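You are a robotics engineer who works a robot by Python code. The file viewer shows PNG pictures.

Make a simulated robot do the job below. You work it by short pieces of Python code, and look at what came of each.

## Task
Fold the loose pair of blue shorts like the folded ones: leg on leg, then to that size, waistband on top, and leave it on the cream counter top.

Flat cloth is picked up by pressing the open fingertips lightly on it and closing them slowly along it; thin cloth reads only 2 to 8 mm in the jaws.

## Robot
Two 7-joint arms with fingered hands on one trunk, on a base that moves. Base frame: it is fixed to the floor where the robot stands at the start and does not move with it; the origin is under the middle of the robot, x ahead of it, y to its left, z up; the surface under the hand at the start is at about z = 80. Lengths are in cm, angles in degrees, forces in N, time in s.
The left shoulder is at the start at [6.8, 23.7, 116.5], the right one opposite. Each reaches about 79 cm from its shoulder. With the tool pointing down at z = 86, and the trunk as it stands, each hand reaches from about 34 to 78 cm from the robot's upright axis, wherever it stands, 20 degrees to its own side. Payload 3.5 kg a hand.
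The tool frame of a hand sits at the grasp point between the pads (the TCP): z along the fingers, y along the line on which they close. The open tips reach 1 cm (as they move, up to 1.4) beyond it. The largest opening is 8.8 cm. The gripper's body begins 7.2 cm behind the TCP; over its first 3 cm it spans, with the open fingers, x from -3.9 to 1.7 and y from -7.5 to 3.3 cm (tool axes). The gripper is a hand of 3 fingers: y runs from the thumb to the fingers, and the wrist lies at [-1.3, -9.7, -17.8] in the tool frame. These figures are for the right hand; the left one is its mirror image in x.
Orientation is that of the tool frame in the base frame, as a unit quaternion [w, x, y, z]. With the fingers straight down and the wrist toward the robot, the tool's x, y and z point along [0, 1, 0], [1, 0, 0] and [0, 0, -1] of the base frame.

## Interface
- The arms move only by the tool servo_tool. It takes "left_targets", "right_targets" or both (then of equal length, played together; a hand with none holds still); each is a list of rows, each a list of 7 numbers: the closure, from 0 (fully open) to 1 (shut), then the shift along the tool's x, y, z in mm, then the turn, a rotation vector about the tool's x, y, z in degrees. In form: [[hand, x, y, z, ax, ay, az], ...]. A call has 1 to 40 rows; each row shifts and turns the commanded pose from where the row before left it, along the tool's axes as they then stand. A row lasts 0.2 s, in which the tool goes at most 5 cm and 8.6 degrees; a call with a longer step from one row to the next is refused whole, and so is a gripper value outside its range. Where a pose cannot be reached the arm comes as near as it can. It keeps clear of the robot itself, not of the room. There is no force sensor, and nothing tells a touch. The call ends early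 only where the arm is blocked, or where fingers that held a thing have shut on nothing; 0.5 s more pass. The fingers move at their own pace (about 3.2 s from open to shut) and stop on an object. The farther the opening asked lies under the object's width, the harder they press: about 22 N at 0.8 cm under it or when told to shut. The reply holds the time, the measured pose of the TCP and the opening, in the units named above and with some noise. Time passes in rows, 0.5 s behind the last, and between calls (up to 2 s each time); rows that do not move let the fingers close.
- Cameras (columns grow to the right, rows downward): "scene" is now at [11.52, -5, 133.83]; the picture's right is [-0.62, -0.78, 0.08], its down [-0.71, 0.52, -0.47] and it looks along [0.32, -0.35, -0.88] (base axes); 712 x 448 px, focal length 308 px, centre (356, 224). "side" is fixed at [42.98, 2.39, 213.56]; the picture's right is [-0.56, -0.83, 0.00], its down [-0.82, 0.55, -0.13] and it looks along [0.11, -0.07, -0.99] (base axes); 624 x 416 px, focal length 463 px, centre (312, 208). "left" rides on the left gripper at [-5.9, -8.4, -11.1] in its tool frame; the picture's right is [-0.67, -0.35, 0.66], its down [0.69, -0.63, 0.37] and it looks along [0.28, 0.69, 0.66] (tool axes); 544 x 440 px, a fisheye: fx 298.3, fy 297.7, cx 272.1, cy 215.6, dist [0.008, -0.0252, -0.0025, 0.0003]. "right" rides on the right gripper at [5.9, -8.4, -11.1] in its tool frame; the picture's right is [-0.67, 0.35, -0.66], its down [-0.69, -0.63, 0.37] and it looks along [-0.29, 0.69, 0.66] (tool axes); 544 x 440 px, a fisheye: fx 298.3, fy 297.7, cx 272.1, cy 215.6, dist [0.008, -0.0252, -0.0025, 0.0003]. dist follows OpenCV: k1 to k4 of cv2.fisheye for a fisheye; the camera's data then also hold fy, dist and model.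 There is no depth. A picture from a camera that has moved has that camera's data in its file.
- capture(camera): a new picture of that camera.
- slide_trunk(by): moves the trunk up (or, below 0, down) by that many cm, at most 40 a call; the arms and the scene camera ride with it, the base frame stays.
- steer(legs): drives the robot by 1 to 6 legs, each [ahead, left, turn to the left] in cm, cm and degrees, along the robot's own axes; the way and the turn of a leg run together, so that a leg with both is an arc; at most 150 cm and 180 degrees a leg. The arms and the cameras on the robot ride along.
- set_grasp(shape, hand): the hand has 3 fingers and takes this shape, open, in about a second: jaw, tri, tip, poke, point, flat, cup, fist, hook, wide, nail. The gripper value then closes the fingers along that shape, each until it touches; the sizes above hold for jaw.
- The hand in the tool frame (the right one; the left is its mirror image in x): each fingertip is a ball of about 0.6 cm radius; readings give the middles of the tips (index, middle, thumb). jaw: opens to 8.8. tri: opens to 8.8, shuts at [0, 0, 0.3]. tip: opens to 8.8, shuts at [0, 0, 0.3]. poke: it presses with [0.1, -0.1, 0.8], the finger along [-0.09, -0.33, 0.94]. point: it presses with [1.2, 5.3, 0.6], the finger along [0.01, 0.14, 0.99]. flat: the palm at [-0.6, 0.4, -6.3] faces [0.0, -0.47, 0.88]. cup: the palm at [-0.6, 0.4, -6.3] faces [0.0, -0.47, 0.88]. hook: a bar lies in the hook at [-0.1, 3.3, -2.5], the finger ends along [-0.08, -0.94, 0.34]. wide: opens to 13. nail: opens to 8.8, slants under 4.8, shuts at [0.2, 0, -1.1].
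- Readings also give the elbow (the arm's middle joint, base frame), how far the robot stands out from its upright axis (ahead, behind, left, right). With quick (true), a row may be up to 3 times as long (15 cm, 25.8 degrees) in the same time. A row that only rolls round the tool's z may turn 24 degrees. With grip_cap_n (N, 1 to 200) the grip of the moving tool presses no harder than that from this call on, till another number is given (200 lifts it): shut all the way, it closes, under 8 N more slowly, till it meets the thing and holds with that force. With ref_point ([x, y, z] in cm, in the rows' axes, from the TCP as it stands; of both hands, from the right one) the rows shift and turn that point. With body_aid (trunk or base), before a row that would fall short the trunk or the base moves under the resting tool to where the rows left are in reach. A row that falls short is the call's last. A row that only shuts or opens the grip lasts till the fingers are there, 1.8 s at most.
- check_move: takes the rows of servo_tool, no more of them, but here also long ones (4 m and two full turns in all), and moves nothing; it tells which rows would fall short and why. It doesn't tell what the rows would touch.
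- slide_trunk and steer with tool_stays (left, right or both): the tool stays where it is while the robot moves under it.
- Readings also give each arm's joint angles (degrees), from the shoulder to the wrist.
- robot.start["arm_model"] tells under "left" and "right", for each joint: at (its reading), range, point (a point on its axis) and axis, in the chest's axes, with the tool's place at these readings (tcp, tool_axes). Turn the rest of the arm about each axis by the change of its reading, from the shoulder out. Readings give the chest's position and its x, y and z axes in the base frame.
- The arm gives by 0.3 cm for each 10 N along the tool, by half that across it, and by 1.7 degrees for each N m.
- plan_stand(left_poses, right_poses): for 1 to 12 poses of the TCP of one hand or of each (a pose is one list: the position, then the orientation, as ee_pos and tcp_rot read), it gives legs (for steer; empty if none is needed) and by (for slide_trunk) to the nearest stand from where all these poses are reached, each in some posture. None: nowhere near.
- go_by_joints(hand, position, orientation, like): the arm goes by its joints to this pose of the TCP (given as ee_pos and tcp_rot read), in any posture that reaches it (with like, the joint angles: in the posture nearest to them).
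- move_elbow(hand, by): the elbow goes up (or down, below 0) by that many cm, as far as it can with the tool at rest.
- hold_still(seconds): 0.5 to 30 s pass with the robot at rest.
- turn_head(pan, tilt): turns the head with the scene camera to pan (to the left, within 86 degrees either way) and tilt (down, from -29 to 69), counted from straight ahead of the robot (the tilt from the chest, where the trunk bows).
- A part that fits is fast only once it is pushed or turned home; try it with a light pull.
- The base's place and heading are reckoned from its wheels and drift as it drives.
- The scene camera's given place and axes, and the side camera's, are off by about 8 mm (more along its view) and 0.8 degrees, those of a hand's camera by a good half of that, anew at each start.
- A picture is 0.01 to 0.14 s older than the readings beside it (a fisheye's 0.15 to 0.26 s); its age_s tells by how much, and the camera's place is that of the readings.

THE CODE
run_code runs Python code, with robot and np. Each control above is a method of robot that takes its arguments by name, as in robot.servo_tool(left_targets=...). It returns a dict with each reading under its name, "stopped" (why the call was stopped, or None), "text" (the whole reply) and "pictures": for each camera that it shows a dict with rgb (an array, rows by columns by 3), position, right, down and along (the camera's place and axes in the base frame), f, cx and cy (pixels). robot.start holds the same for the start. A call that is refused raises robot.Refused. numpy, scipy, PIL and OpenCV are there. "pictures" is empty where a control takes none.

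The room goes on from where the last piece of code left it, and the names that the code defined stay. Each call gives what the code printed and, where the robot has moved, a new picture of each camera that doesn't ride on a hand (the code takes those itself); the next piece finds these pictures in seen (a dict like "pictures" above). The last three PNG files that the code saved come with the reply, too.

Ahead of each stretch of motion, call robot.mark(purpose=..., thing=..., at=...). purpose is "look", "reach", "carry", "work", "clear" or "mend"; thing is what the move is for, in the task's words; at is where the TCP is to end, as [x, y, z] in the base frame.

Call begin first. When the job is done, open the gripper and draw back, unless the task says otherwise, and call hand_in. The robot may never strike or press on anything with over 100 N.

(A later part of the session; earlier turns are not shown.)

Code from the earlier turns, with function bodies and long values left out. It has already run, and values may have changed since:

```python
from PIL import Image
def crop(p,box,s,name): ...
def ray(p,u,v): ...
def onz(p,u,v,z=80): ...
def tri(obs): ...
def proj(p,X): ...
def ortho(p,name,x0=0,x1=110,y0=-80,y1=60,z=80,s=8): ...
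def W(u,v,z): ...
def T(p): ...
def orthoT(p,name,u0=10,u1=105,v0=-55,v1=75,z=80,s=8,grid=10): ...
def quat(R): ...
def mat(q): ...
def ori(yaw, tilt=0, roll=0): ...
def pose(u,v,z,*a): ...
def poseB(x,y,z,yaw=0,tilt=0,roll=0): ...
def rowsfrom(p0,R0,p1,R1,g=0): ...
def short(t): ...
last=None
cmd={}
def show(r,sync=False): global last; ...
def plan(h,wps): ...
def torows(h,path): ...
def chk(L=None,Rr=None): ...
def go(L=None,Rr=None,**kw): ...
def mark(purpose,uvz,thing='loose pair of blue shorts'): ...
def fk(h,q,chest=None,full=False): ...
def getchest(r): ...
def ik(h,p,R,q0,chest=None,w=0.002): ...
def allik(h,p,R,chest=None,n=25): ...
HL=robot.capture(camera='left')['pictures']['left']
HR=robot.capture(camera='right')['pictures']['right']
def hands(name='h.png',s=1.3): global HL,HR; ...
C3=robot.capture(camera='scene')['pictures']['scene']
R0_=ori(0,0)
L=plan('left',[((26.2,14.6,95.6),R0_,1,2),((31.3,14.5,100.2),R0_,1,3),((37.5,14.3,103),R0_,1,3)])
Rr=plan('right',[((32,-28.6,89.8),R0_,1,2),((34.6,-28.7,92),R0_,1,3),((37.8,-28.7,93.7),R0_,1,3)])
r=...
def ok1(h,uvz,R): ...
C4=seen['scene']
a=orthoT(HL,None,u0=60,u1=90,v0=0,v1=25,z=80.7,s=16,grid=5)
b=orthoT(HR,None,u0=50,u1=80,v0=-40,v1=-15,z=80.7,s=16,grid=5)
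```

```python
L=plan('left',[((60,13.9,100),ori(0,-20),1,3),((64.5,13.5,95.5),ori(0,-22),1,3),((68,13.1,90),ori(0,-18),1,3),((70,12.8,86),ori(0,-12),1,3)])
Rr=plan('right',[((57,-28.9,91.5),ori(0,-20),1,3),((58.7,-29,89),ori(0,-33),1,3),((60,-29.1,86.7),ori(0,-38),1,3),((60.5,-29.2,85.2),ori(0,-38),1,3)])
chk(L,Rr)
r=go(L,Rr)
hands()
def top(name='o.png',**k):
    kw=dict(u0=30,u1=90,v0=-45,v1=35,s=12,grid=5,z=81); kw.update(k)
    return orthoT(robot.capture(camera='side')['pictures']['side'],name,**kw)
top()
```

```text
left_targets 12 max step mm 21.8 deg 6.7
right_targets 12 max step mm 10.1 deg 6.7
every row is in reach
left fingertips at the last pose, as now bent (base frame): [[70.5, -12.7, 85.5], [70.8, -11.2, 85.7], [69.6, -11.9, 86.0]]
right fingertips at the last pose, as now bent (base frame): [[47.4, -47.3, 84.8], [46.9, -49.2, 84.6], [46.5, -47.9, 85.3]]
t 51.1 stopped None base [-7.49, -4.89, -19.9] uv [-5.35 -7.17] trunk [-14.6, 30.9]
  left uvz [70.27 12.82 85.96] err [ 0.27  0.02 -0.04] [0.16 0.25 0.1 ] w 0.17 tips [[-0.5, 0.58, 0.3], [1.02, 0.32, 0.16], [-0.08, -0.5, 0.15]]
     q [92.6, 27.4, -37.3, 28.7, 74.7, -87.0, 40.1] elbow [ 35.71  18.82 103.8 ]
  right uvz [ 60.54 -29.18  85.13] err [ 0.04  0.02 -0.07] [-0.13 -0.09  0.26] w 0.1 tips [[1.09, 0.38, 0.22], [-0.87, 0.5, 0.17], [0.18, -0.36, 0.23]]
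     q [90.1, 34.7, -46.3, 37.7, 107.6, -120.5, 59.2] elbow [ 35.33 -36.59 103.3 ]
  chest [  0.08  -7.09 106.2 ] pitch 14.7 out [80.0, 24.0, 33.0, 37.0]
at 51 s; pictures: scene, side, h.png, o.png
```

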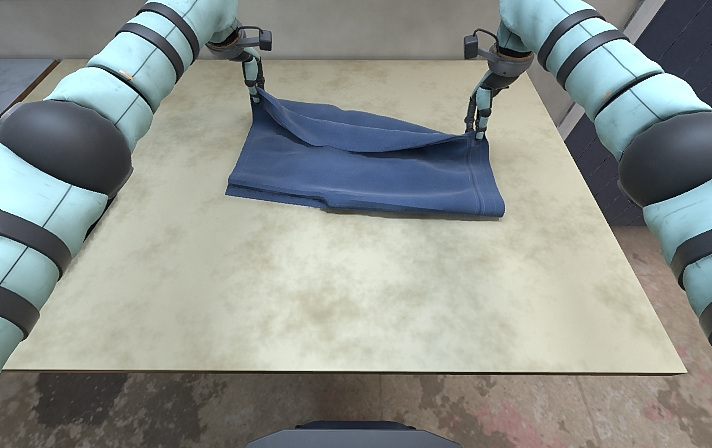

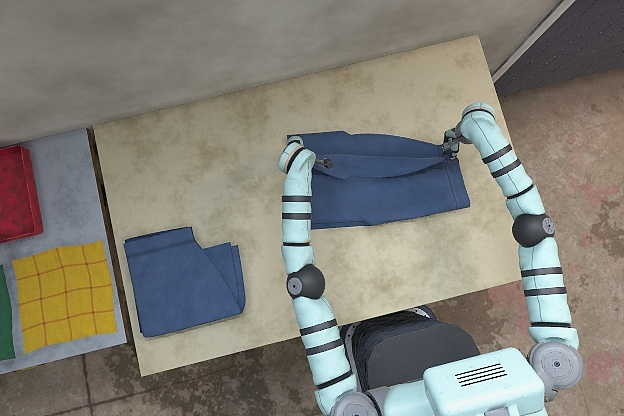

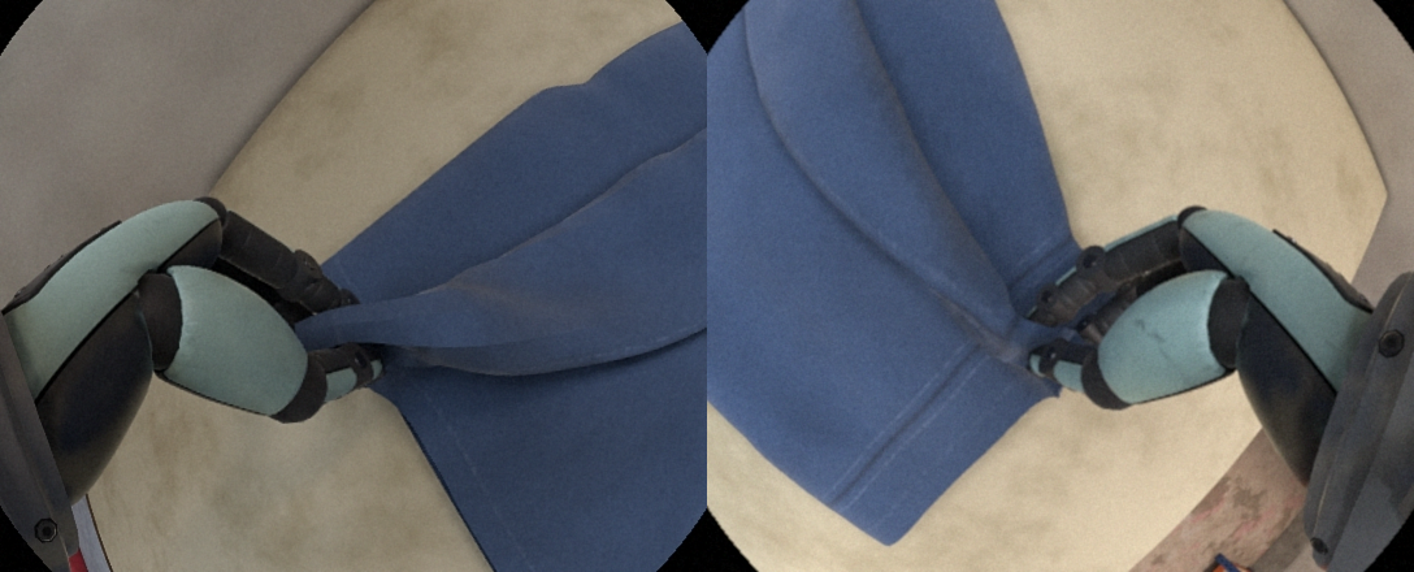

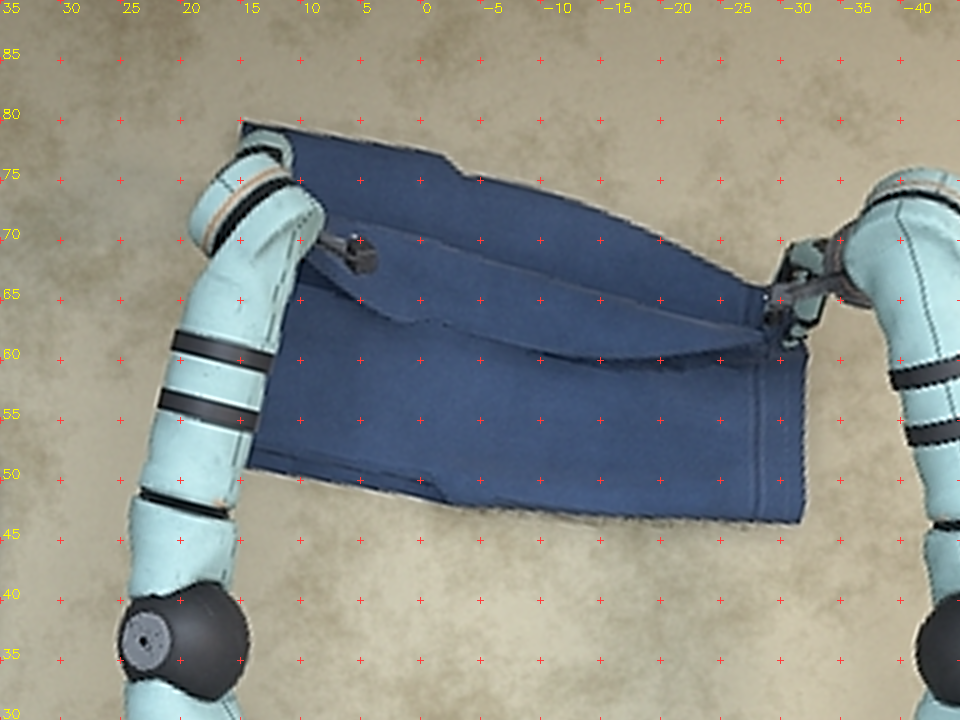

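```python
L=plan('left',[((70,12.8,85),ori(0,-10),0.8,3),((70.3,12.8,85),ori(0,-6),0.4,6),((73.5,12.6,85),ori(0,8),0.35,4),((77,12.4,85),ori(0,20),0.35,4)])
Rr=plan('right',[((60.4,-29.2,85),ori(0,-36),0.8,3),((60.8,-29.2,85),ori(0,-28),0.4,6),((64,-29.2,84.8),ori(0,-12),0.35,4),((68.5,-29.2,84.8),ori(0,0),0.35,4)])
chk(L,Rr)
mark('clear',(77,12.4,85))
r=go(L,Rr)
hands(); top()
```

```text
left_targets 17 max step mm 8.8 deg 3.5
right_targets 17 max step mm 11.3 deg 4.0
every row is in reach
left fingertips at the last pose, as now bent (base frame): [[77.1, -15.5, 84.9], [77.3, -14.0, 84.9], [76.2, -14.7, 84.7]]
right fingertips at the last pose, as now bent (base frame): [[55.1, -50.1, 84.6], [54.5, -52.0, 84.6], [54.1, -50.6, 84.6]]
t 55.7 stopped None base [-7.49, -4.89, -19.9] uv [-5.35 -7.17] trunk [-14.6, 30.9]
  left uvz [77.09 12.45 84.89] err [ 0.09  0.05 -0.11] [-0.03 -0.12  0.14] w 5.71 tips [[-0.51, 3.46, 0.31], [0.94, 3.52, 0.24], [0.05, -3.47, 0.26]]
     q [80.9, 31.7, -42.3, 45.6, 44.1, -49.5, 48.2] elbow [34.08 22.69 98.3 ]
  right uvz [ 68.61 -29.16  84.76] err [ 0.11  0.04 -0.04] [-0.12 -0.23  0.01] w 5.9 tips [[0.43, 3.3, 0.38], [-0.89, 3.51, 0.33], [0.01, -3.41, 0.37]]
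     q [78.1, 43.1, -43.4, 64.4, 70.8, -80.1, 55.7] elbow [ 32.59 -42.49  99.3 ]
  chest [  0.07  -7.09 106.2 ] pitch 14.7 out [87.0, 24.0, 37.0, 43.0]
at 56 s; pictures: scene, side, h.png, o.png
```

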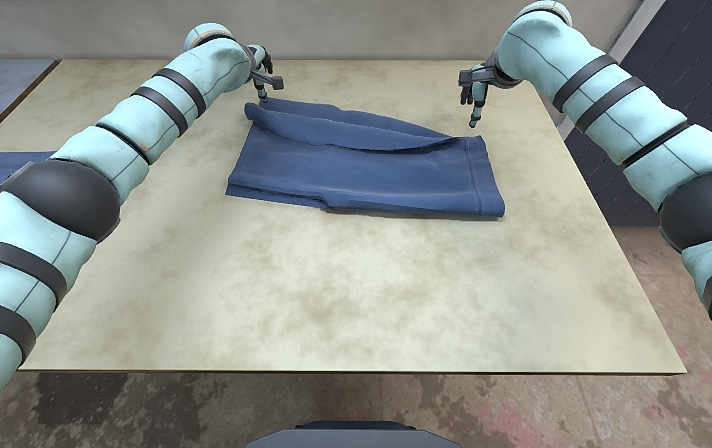

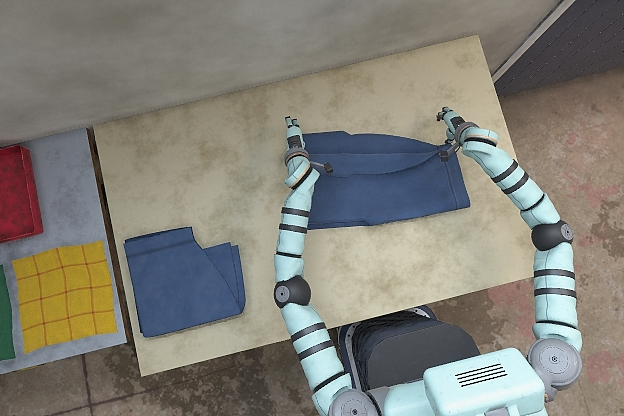

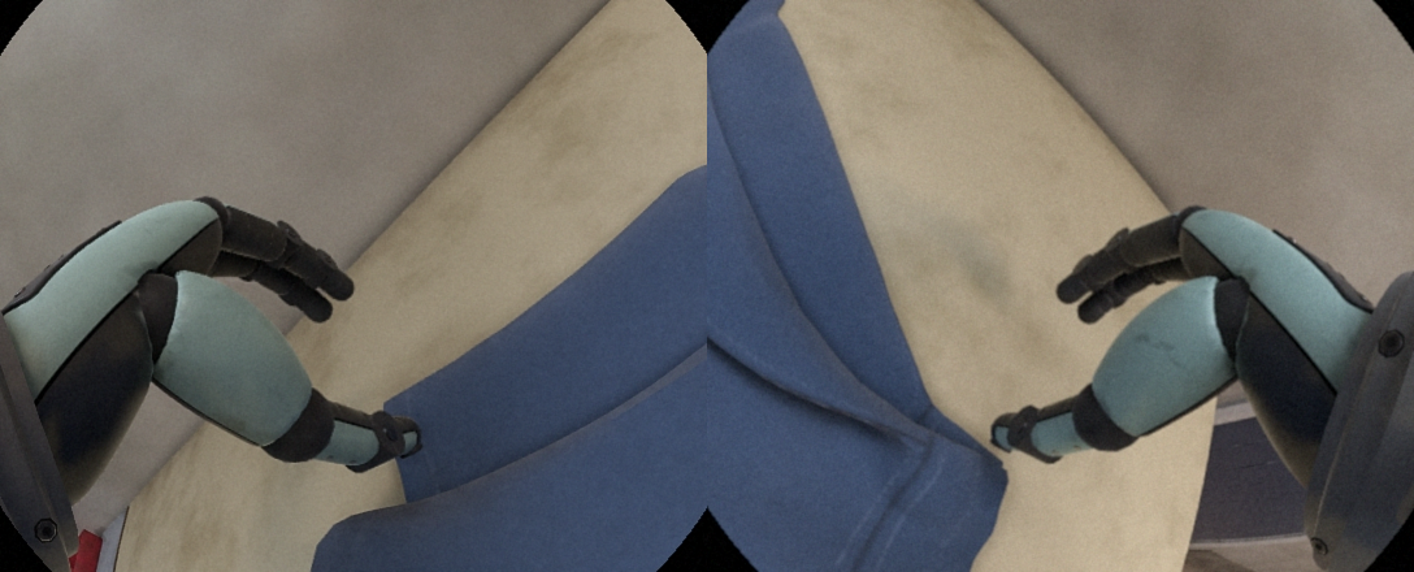

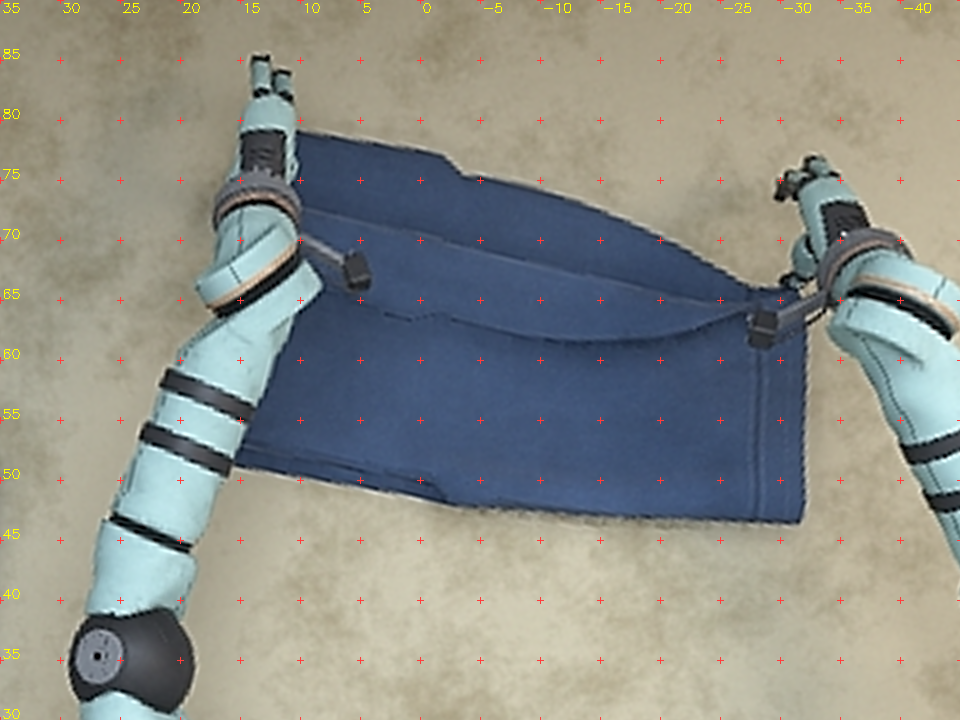

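```python
S5=robot.capture(camera='side')['pictures']['side'];C5=robot.capture(camera='scene')['pictures']['scene']
crop(C5,(210,70,520,230),5,'c.png')
a=orthoT(S5,None,u0=42,u1=84,v0=-38,v1=24,s=16,grid=5,z=82.5);b=orthoT(C5,None,u0=42,u1=84,v0=-38,v1=24,s=16,grid=5,z=82.5)
Image.fromarray(np.vstack([a,b])).save('o.png')
print(T(C5['position']),T(S5['position']))
print({h:(T(cmd[h][0]),cmd[h][2]) for h in cmd})
```

```text
[ 16.21  -7.06 123.84] [ 39.54  17.01 213.56]
{'left': (array([77. , 12.4, 85. ]), 0.35), 'right': (array([ 68.5, -29.2,  84.8]), 0.35)}
at 56 s; pictures: c.png, o.png
```

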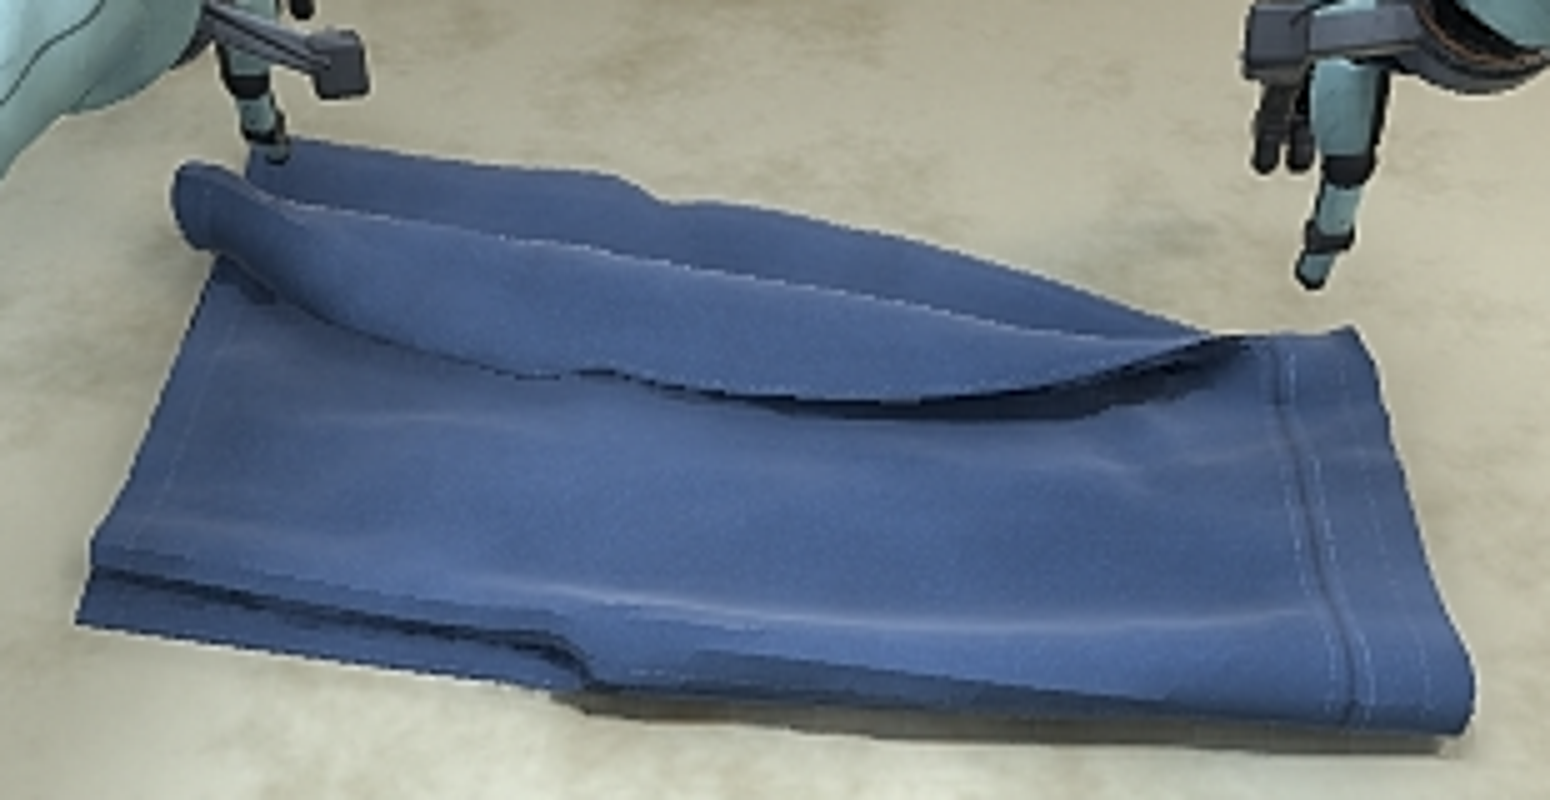

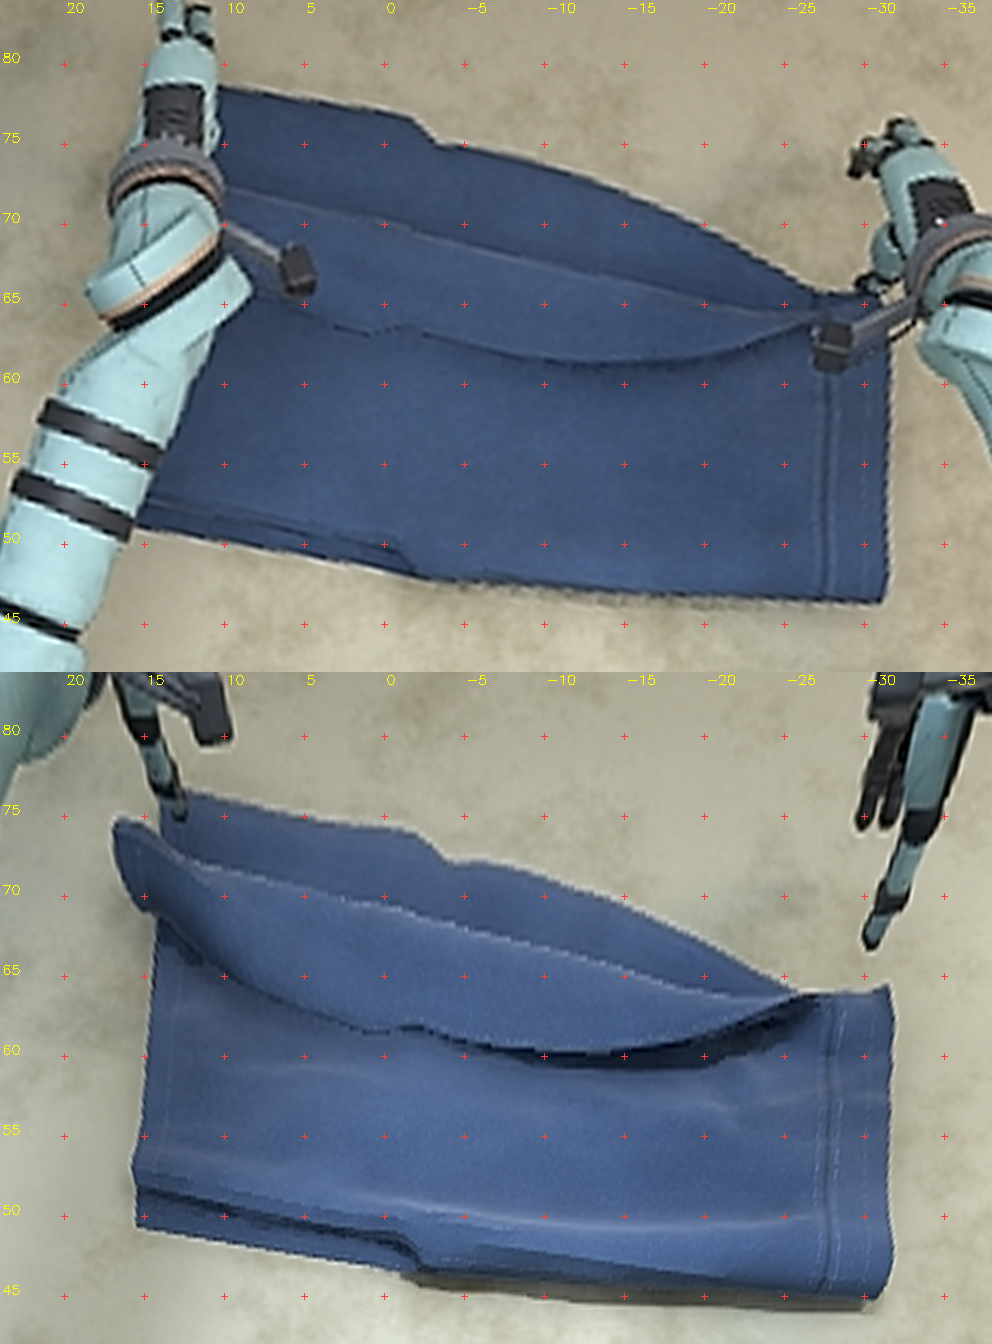

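```python
def thumb2tcp(uvz,R,hw): return tuple(T(W(*uvz)-R@np.array([0,-hw,0.3])))
Rs=ori(0,28); hw=4.3
L=plan('left',[(thumb2tcp((72,12,88.5),Rs,hw),Rs,0.25,3),(thumb2tcp((65,11,88.5),Rs,hw),Rs,0.15,3),(thumb2tcp((61,10.5,84.5),Rs,hw),Rs,0.15,3)])
Rr=plan('right',[(thumb2tcp((63,-26,88),ori(0,12),hw),ori(0,12),0.25,3),(thumb2tcp((58.5,-19,87.5),ori(0,24),hw),ori(0,24),0.15,3),(thumb2tcp((56,-14.5,84.5),Rs,hw),Rs,0.15,3)])
chk(L,Rr)
mark('mend',thumb2tcp((75,10.5,82.5),Rs,hw))
r=go(L,Rr)
hands()
ims=[orthoT(p,None,u0=52,u1=82,v0=-30,v1=22,z=82,s=13,grid=5) for p in (S5,C5,HL,HR)]
Image.fromarray(np.vstack([np.hstack(ims[:2]),np.hstack(ims[2:])])).save('o.png')
print(T(HL['position']),T(HR['position']))
```

```text
left_targets 9 max step mm 23.6 deg 2.7
right_targets 9 max step mm 28.4 deg 4.0
every row is in reach
left fingertips at the last pose, as now bent (base frame): [[67.2, -13.9, 88.1], [67.7, -12.6, 88.1], [61.6, -11.3, 84.9]]
right fingertips at the last pose, as now bent (base frame): [[54.3, -34.8, 88.0], [53.9, -36.1, 88.1], [48.4, -33.1, 84.9]]
t 58.7 stopped None base [-7.49, -4.89, -19.9] uv [-5.35 -7.17] trunk [-14.6, 30.9]
  left uvz [64.56 10.61 86.78] err [-0.1   0.11 -0.  ] [-0.    0.06 -0.02] w 7.54 tips [[-0.5, 4.3, 0.32], [0.95, 4.32, 0.31], [-0.06, -4.41, 0.3]]
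     q [60.1, 44.5, -37.5, 97.9, 32.0, -74.8, 77.8] elbow [27.51 31.9  92.2 ]
  right uvz [ 59.8  -14.47  86.82] err [0.15 0.03 0.04] [ 0.06 -0.03 -0.04] w 7.68 tips [[0.51, 4.32, 0.36], [-0.92, 4.26, 0.35], [0.03, -4.4, 0.28]]
     q [66.9, 36.8, -49.3, 104.2, 32.5, -94.0, 96.6] elbow [ 30.43 -41.25  92.5 ]
  chest [ -0.01  -7.04 106.2 ] pitch 14.7 out [75.0, 24.0, 47.0, 41.0]
[51.95  4.66 92.64] [47.18 -8.61 92.68]
at 59 s; pictures: scene, side, h.png, o.png
```

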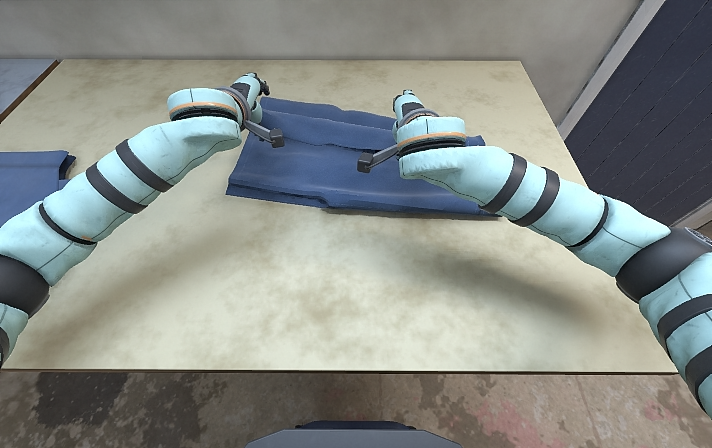

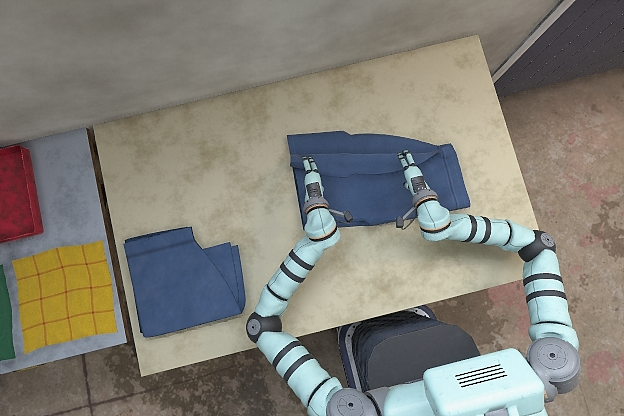

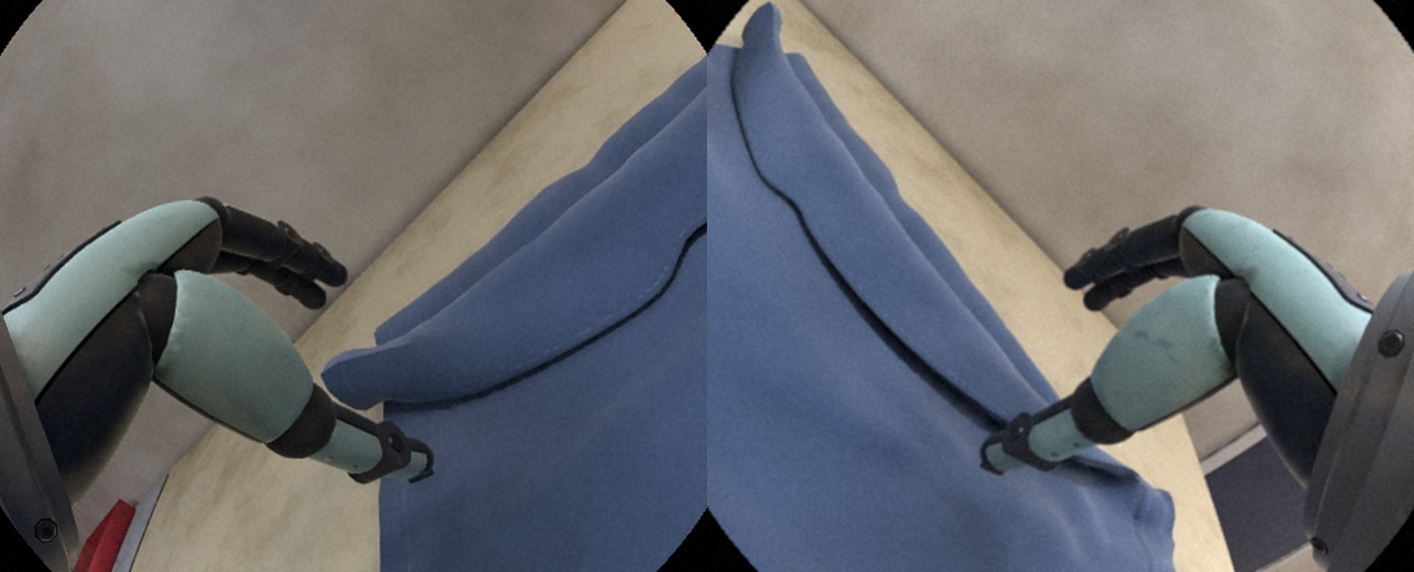

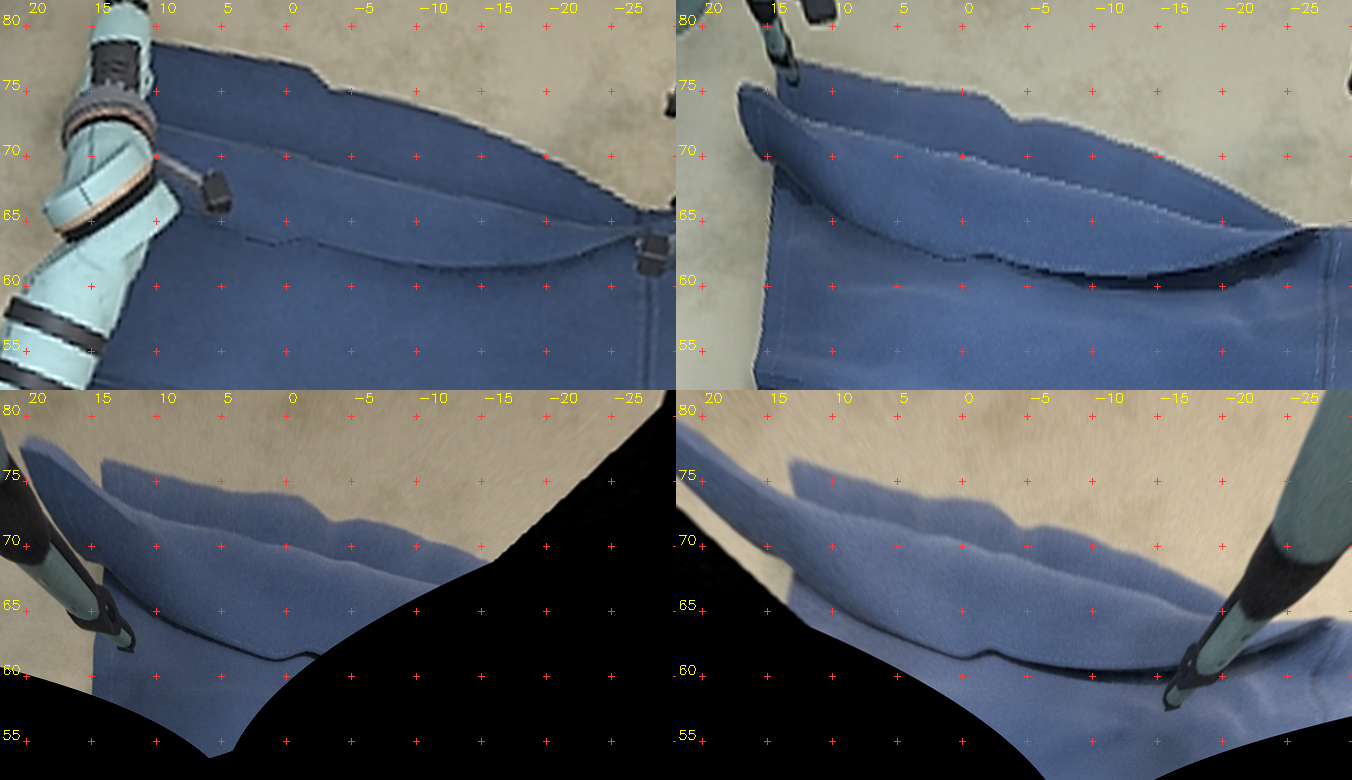

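```python
hw=4.4
def tp(pts): return [(thumb2tcp(p,Rs,hw),Rs,0.15,n) for p,n in pts]
L=plan('left',tp([((62.5,11.2,81.5),3),((66.5,11.2,81.45),4),((70,11,82.2),4),((73,10.6,83.0),3),((75.5,10.2,83.5),3)]))
Rr=plan('right',tp([((57.5,-13.5,81.6),3),((61.7,-13.3,81.55),4),((65.3,-13,82.3),4),((68.7,-12.5,83.1),3),((71.5,-12,83.5),3)]))
chk(L,Rr)
r=go(L,Rr)
hands(); top()
```

```text
left_targets 17 max step mm 11.4 deg 0.0
right_targets 17 max step mm 11.8 deg 0.0
every row is in reach
left fingertips at the last pose, as now bent (base frame): [[81.5, -19.4, 87.6], [82.0, -18.1, 87.5], [74.5, -16.3, 83.5]]
right fingertips at the last pose, as now bent (base frame): [[70.5, -38.1, 87.5], [70.1, -39.4, 87.5], [63.1, -35.9, 83.5]]
t 63.3 stopped None base [-7.49, -4.89, -19.9] uv [-5.35 -7.17] trunk [-14.6, 30.9]
  left uvz [79.38 10.33 85.81] err [ 0.13  0.13 -0.02] [-0.    0.06 -0.02] w 7.54 tips [[-0.5, 4.3, 0.32], [0.95, 4.32, 0.31], [-0.06, -4.41, 0.3]]
     q [83.5, 27.9, -46.4, 39.3, 32.0, -38.7, 55.1] elbow [34.62 20.34 98.7 ]
  right uvz [ 75.34 -12.04  85.84] err [ 0.09 -0.04  0.01] [ 0.06 -0.03 -0.04] w 7.68 tips [[0.51, 4.32, 0.36], [-0.92, 4.26, 0.35], [0.03, -4.4, 0.28]]
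     q [85.6, 21.4, -55.4, 50.0, 26.6, -55.9, 79.5] elbow [ 34.93 -30.56  98.4 ]
  chest [  0.07  -7.03 106.19] pitch 14.7 out [89.0, 24.0, 35.0, 31.0]
at 63 s; pictures: scene, side, h.png, o.png
```

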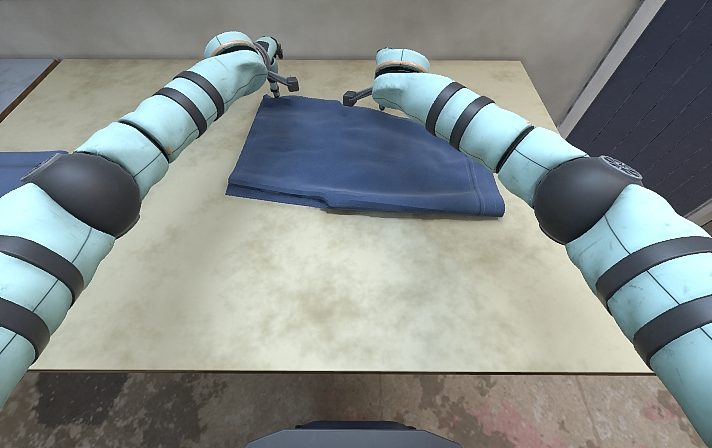

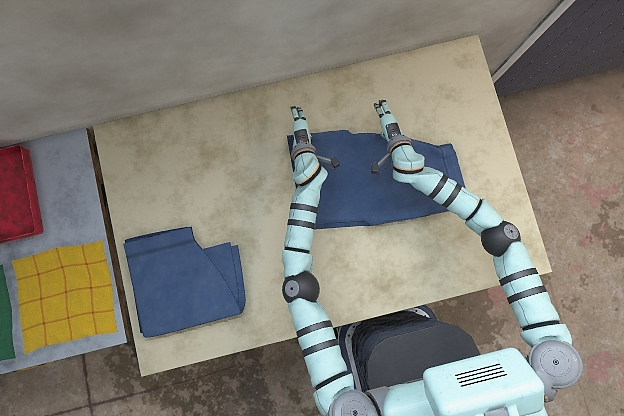

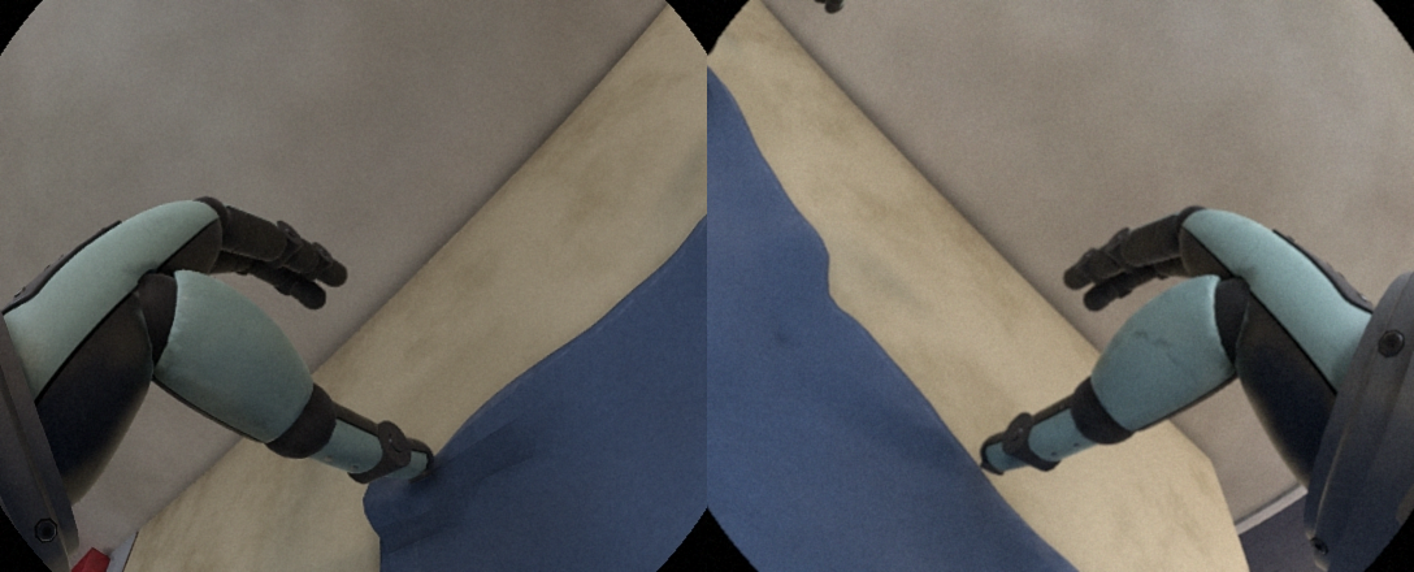

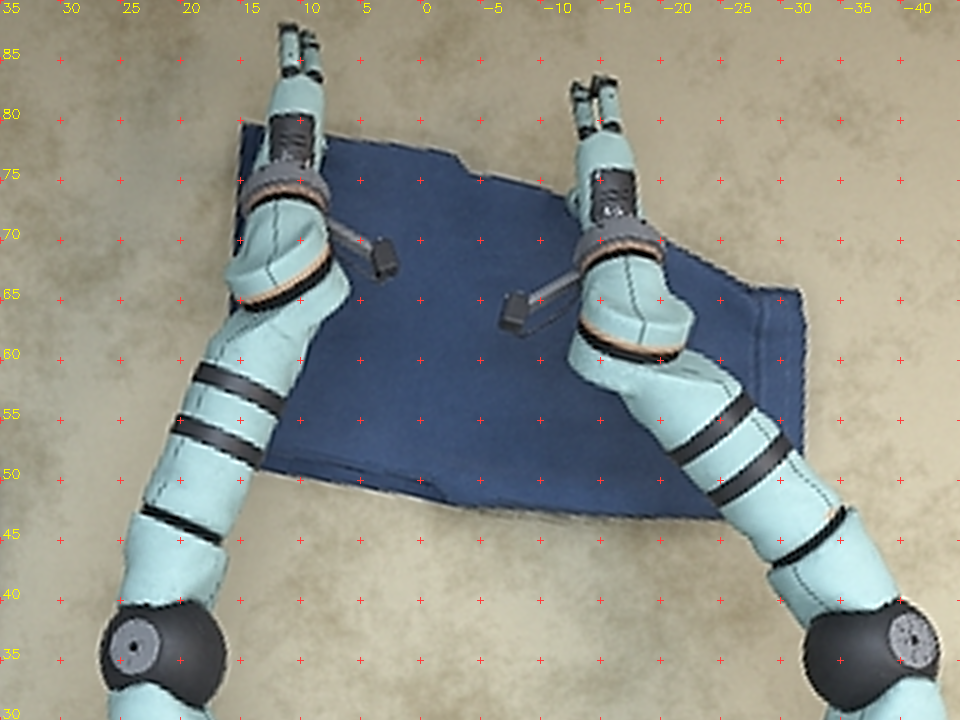

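```python
def ok2(h,uvz,R,base):
    b=T(list(last['robot x, y, heading'][:2])+[0])
    return ok1(h,(uvz[0]-(base[0]-b[0]),uvz[1]-(base[1]-b[1]),uvz[2]),R)
def reachable(h,uvz,R,base,q0=None):
    b=T(list(last['robot x, y, heading'][:2])+[0])
    p=W(uvz[0]-(base[0]-b[0]),uvz[1]-(base[1]-b[1]),uvz[2])
    q,e=ik(h,p,R,np.array(q0 if q0 is not None else [70,40,-35,70,70,-90,70.]))
    return q.round(0),round(e,1)
for base in [(-1.5,-12),(-1.5,-20),(-1.5,-25)]:
    print('start',base,'opt1',ok2('left',(48,-29,81),ori(-90),base),ok2('right',(62.5,-29,81),ori(90),base),'| opt2',ok2('left',(62.5,-29,81),ori(-90),base),ok2('right',(48,-29,81),ori(90),base))
    print('   ',reachable('left',(62.5,-29,81),ori(-90),base),reachable('right',(48,-29,81),ori(90),base))
for base in [(-1.5,0),(-1.5,5),(-1.5,12),(-1.5,22)]:
    print('end',base,'opt1',ok2('left',(50,18,84),ori(-90,30),base),ok2('right',(64,17.5,84),ori(90,-20),base),'| opt2',ok2('left',(64,17.5,84),ori(-90,30),base),ok2('right',(50,18,84),ori(90,-20),base))
    print('   ',reachable('left',(64,17.5,84),ori(-90,30),base),reachable('right',(50,18,84),ori(90,-20),base))
print(T(onz(C3,45,275,0)),T(onz(C3,12,332,0)))
```

```text
start (-1.5, -12) opt1 T5.0 ok | opt2 T-10.0 ok
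    (array([101.,  -5., -56.,  11., 121., -70., -45.]), np.float64(2.6)) (array([  46.,   44.,  -16.,  104.,  119., -110.,  -10.]), np.float64(0.0))
start (-1.5, -20) opt1 ok ok | opt2 T-10.0 ok
    (array([ 96.,  -1., -20.,  13.,  91., -86., -45.]), np.float64(0.1)) (array([  53.,   38.,  -26.,  104.,  111., -104.,   -4.]), np.float64(0.0))
start (-1.5, -25) opt1 ok ok | opt2 ok ok
    (array([ 84.,   8., -23.,  38.,  95., -96., -32.]), np.float64(0.0)) (array([  57.,   33.,  -32.,  102.,  106., -100.,   -1.]), np.float64(0.0))
end (-1.5, 0) opt1 ok no | opt2 ok ok
    (array([  73.,   26.,   10.,   34.,  122., -123.,  -45.]), np.float64(0.0)) (array([  93.,   -7.,  -39.,   47.,   91., -108.,    6.]), np.float64(0.0))
end (-1.5, 5) opt1 ok no | opt2 ok ok
    (array([  72.,   22.,    6.,   40.,  120., -116.,  -44.]), np.float64(0.0)) (array([  86.,    3.,  -43.,   63.,   97., -113.,   13.]), np.float64(0.0))
end (-1.5, 12) opt1 ok T-5.0 | opt2 ok ok
    (array([  72.,   16.,    2.,   42.,  114., -106.,  -45.]), np.float64(0.0)) (array([  81.,   15.,  -45.,   79.,  105., -116.,   16.]), np.float64(0.0))
end (-1.5, 22) opt1 ok ok | opt2 ok ok
    (array([ 79.,   8.,  -2.,  34., 107., -93., -51.]), np.float64(0.0)) (array([  75.,   32.,  -43.,   93.,  112., -117.,   15.]), np.float64(0.0))
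[ 53.41 127.66   0.  ] [ 29.4  127.22   0.  ]
at 63 s; pictures: scene, side
```

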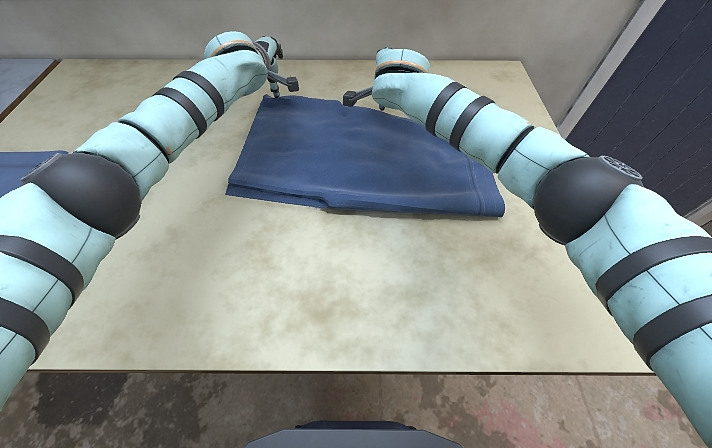

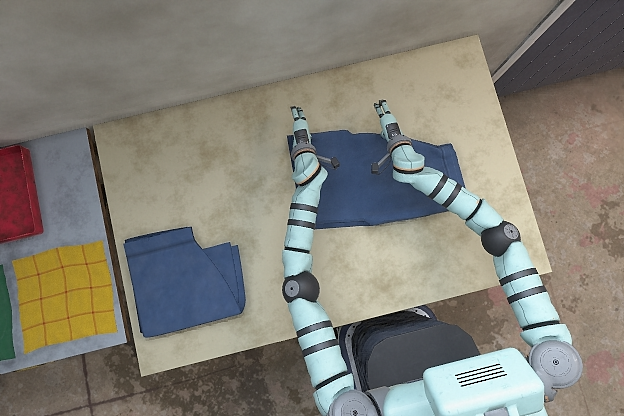

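```python
def handpts(h,p,R,g):
    sx=1 if h=='right' else -1; hw=5-4.35*g
    P=[]
    for t in np.linspace(0,1,5):
        P+= [([sx*0.6,hw+0.4*np.sin(t*3.14)+t*(3.5-hw),-t*8],1.0),([-sx*1.0,hw+0.4*np.sin(t*3.14)+t*(3.5-hw),-t*8],1.0),([0,-hw+t*(hw-3.5),-t*7],0.8+1.2*t)]
    P+=[([-sx*1,0.5,-10],2.8),([-sx*1,-4.5,-11],3.2),([-sx*1.3,-7.5,-15],4),([-sx*1.3,-9.7,-18.5],5.5),([sx*6.2,-9.1,-11.8],2.4),([sx*3.5,-9,-13.5],1.3)]
    return np.array([p+R@np.array(a) for a,_ in P]),np.array([r for _,r in P])
def gap(l,r):
    A,ra=handpts('left',*l);B,rb=handpts('right',*r)
    return (np.linalg.norm(A[:,None]-B[None],axis=2)-ra[:,None]-rb[None]).min()
RLg=ori(-86,0,0); RRg=ori(86,0,-12)
print('right top leans to',T(-RRg[:,2]))
L=plan('left',[((78,10.2,90),ori(-3,24),0.15,2),((71,9,92.5),ori(-30,12),0.1,5),((63,3,92.5),ori(-62,3),0.05,5),((59,-7.7,91),RLg,0.05,5)])
Rr=plan('right',[((73,-14,89.5),ori(5,24),0.15,2),((60,-19,92),ori(30,10),0.1,5),((48,-16,92),ori(62,2,-6),0.05,5),((44.3,-9,91),RRg,0.05,5)])
print([round(gap(l,r),1) for l,r in zip(L,Rr)])
chk(L,Rr)
```

```text
right top leans to [-0.21  0.01  0.98]
[np.float64(7.8), np.float64(9.8), np.float64(13.0), np.float64(16.2), np.float64(19.4), np.float64(22.1), np.float64(23.0), np.float64(21.1), np.float64(19.4), np.float64(17.9), np.float64(16.5), np.float64(15.3), np.float64(13.1), np.float64(11.7), np.float64(11.1), np.float64(9.1), np.float64(7.8)]
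left_targets 17 max step mm 23.0 deg 6.6
right_targets 17 max step mm 28.3 deg 6.6
every row is in reach
left fingertips at the last pose, as now bent (base frame): [[51.2, -31.5, 90.7], [52.5, -31.9, 90.7], [54.0, -23.3, 90.7]]
right fingertips at the last pose, as now bent (base frame): [[40.0, -19.6, 90.5], [41.3, -20.2, 90.8], [36.9, -27.7, 90.7]]
at 63 s; pictures: scene, side
```

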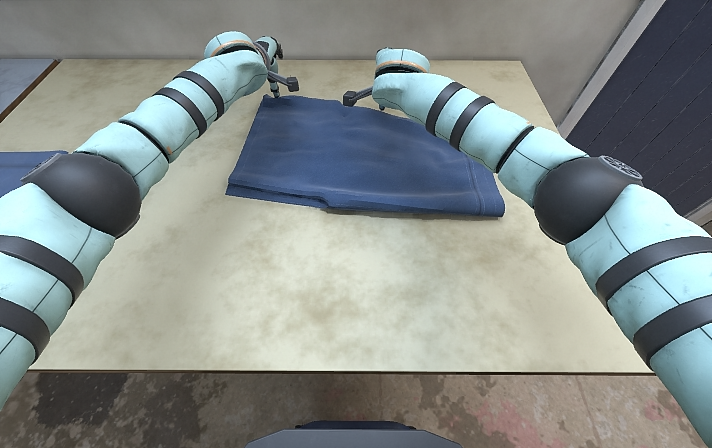

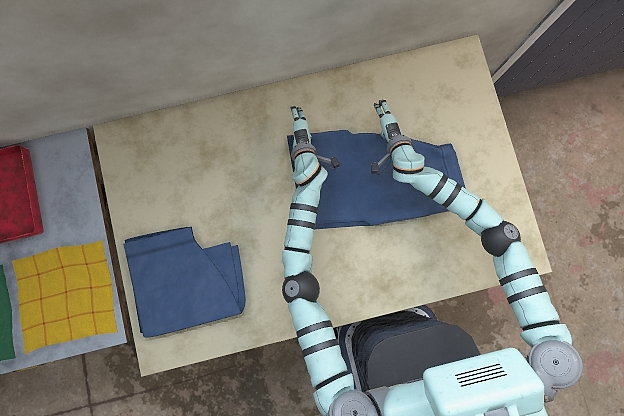

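```python
mark('reach',(62.3,-28,81.2),'waistband of the loose blue shorts')
r=go(L,Rr)
S6=robot.capture(camera='side')['pictures']['side'];C6=robot.capture(camera='scene')['pictures']['scene']
hands('h0.png'); HL6,HR6=HL,HR
if not r['stopped']:
    r=robot.steer(legs=[[3.2,-20,0]]); show(r,True)
hands(); top()
```

```text
t 67.9 stopped None base [-7.49, -4.89, -19.9] uv [-5.35 -7.17] trunk [-14.6, 30.9]
  left uvz [59.12 -7.66 91.01] err [0.12 0.04 0.01] [-0.05 -0.34 -0.23] w 8.16 tips [[-0.48, 4.71, 0.34], [0.99, 4.7, 0.39], [0.04, -4.81, 0.24]]
     q [91.4, 23.8, -39.6, 51.3, 116.9, -97.1, -16.8] elbow [ 35.69  17.11 102.4 ]
  right uvz [44.41 -9.02 91.01] err [ 0.11 -0.02  0.01] [ 0.06  0.25 -0.09] w 8.18 tips [[0.44, 4.64, 0.25], [-0.92, 4.72, 0.37], [-0.04, -4.78, 0.2]]
     q [83.6, 51.3, -53.8, 113.1, 103.3, -75.6, 9.4] elbow [ 32.06 -45.13 103.11]
  chest [  0.03  -7.11 106.18] pitch 14.7 out [70.0, 24.0, 32.0, 45.0]
t 69.4 stopped None base [-10.84, -25.65, -20.4] uv [ -1.36 -27.81] trunk [-14.5, 30.9]
  left uvz [ 62.51 -29.11  90.98] err [0. 0. 0.] [0. 0. 0.] w 8.16 tips [[-0.48, 4.71, 0.34], [0.99, 4.7, 0.39], [0.04, -4.81, 0.24]]
     q [91.2, 24.1, -39.5, 51.9, 117.1, -97.2, -16.7] elbow [ 39.05  -3.71 102.4 ]
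  right uvz [ 47.83 -30.38  90.99] err [0. 0. 0.] [0. 0. 0.] w 8.18 tips [[0.44, 4.64, 0.25], [-0.92, 4.72, 0.37], [-0.04, -4.78, 0.2]]
     q [84.0, 50.9, -54.0, 113.0, 103.2, -75.8, 9.8] elbow [ 35.42 -65.94 103.1 ]
  chest [  3.47 -28.61 106.17] pitch 14.8 out [70.0, 25.0, 32.0, 45.0]
at 69 s; pictures: scene, side, h0.png, h.png, o.png
```

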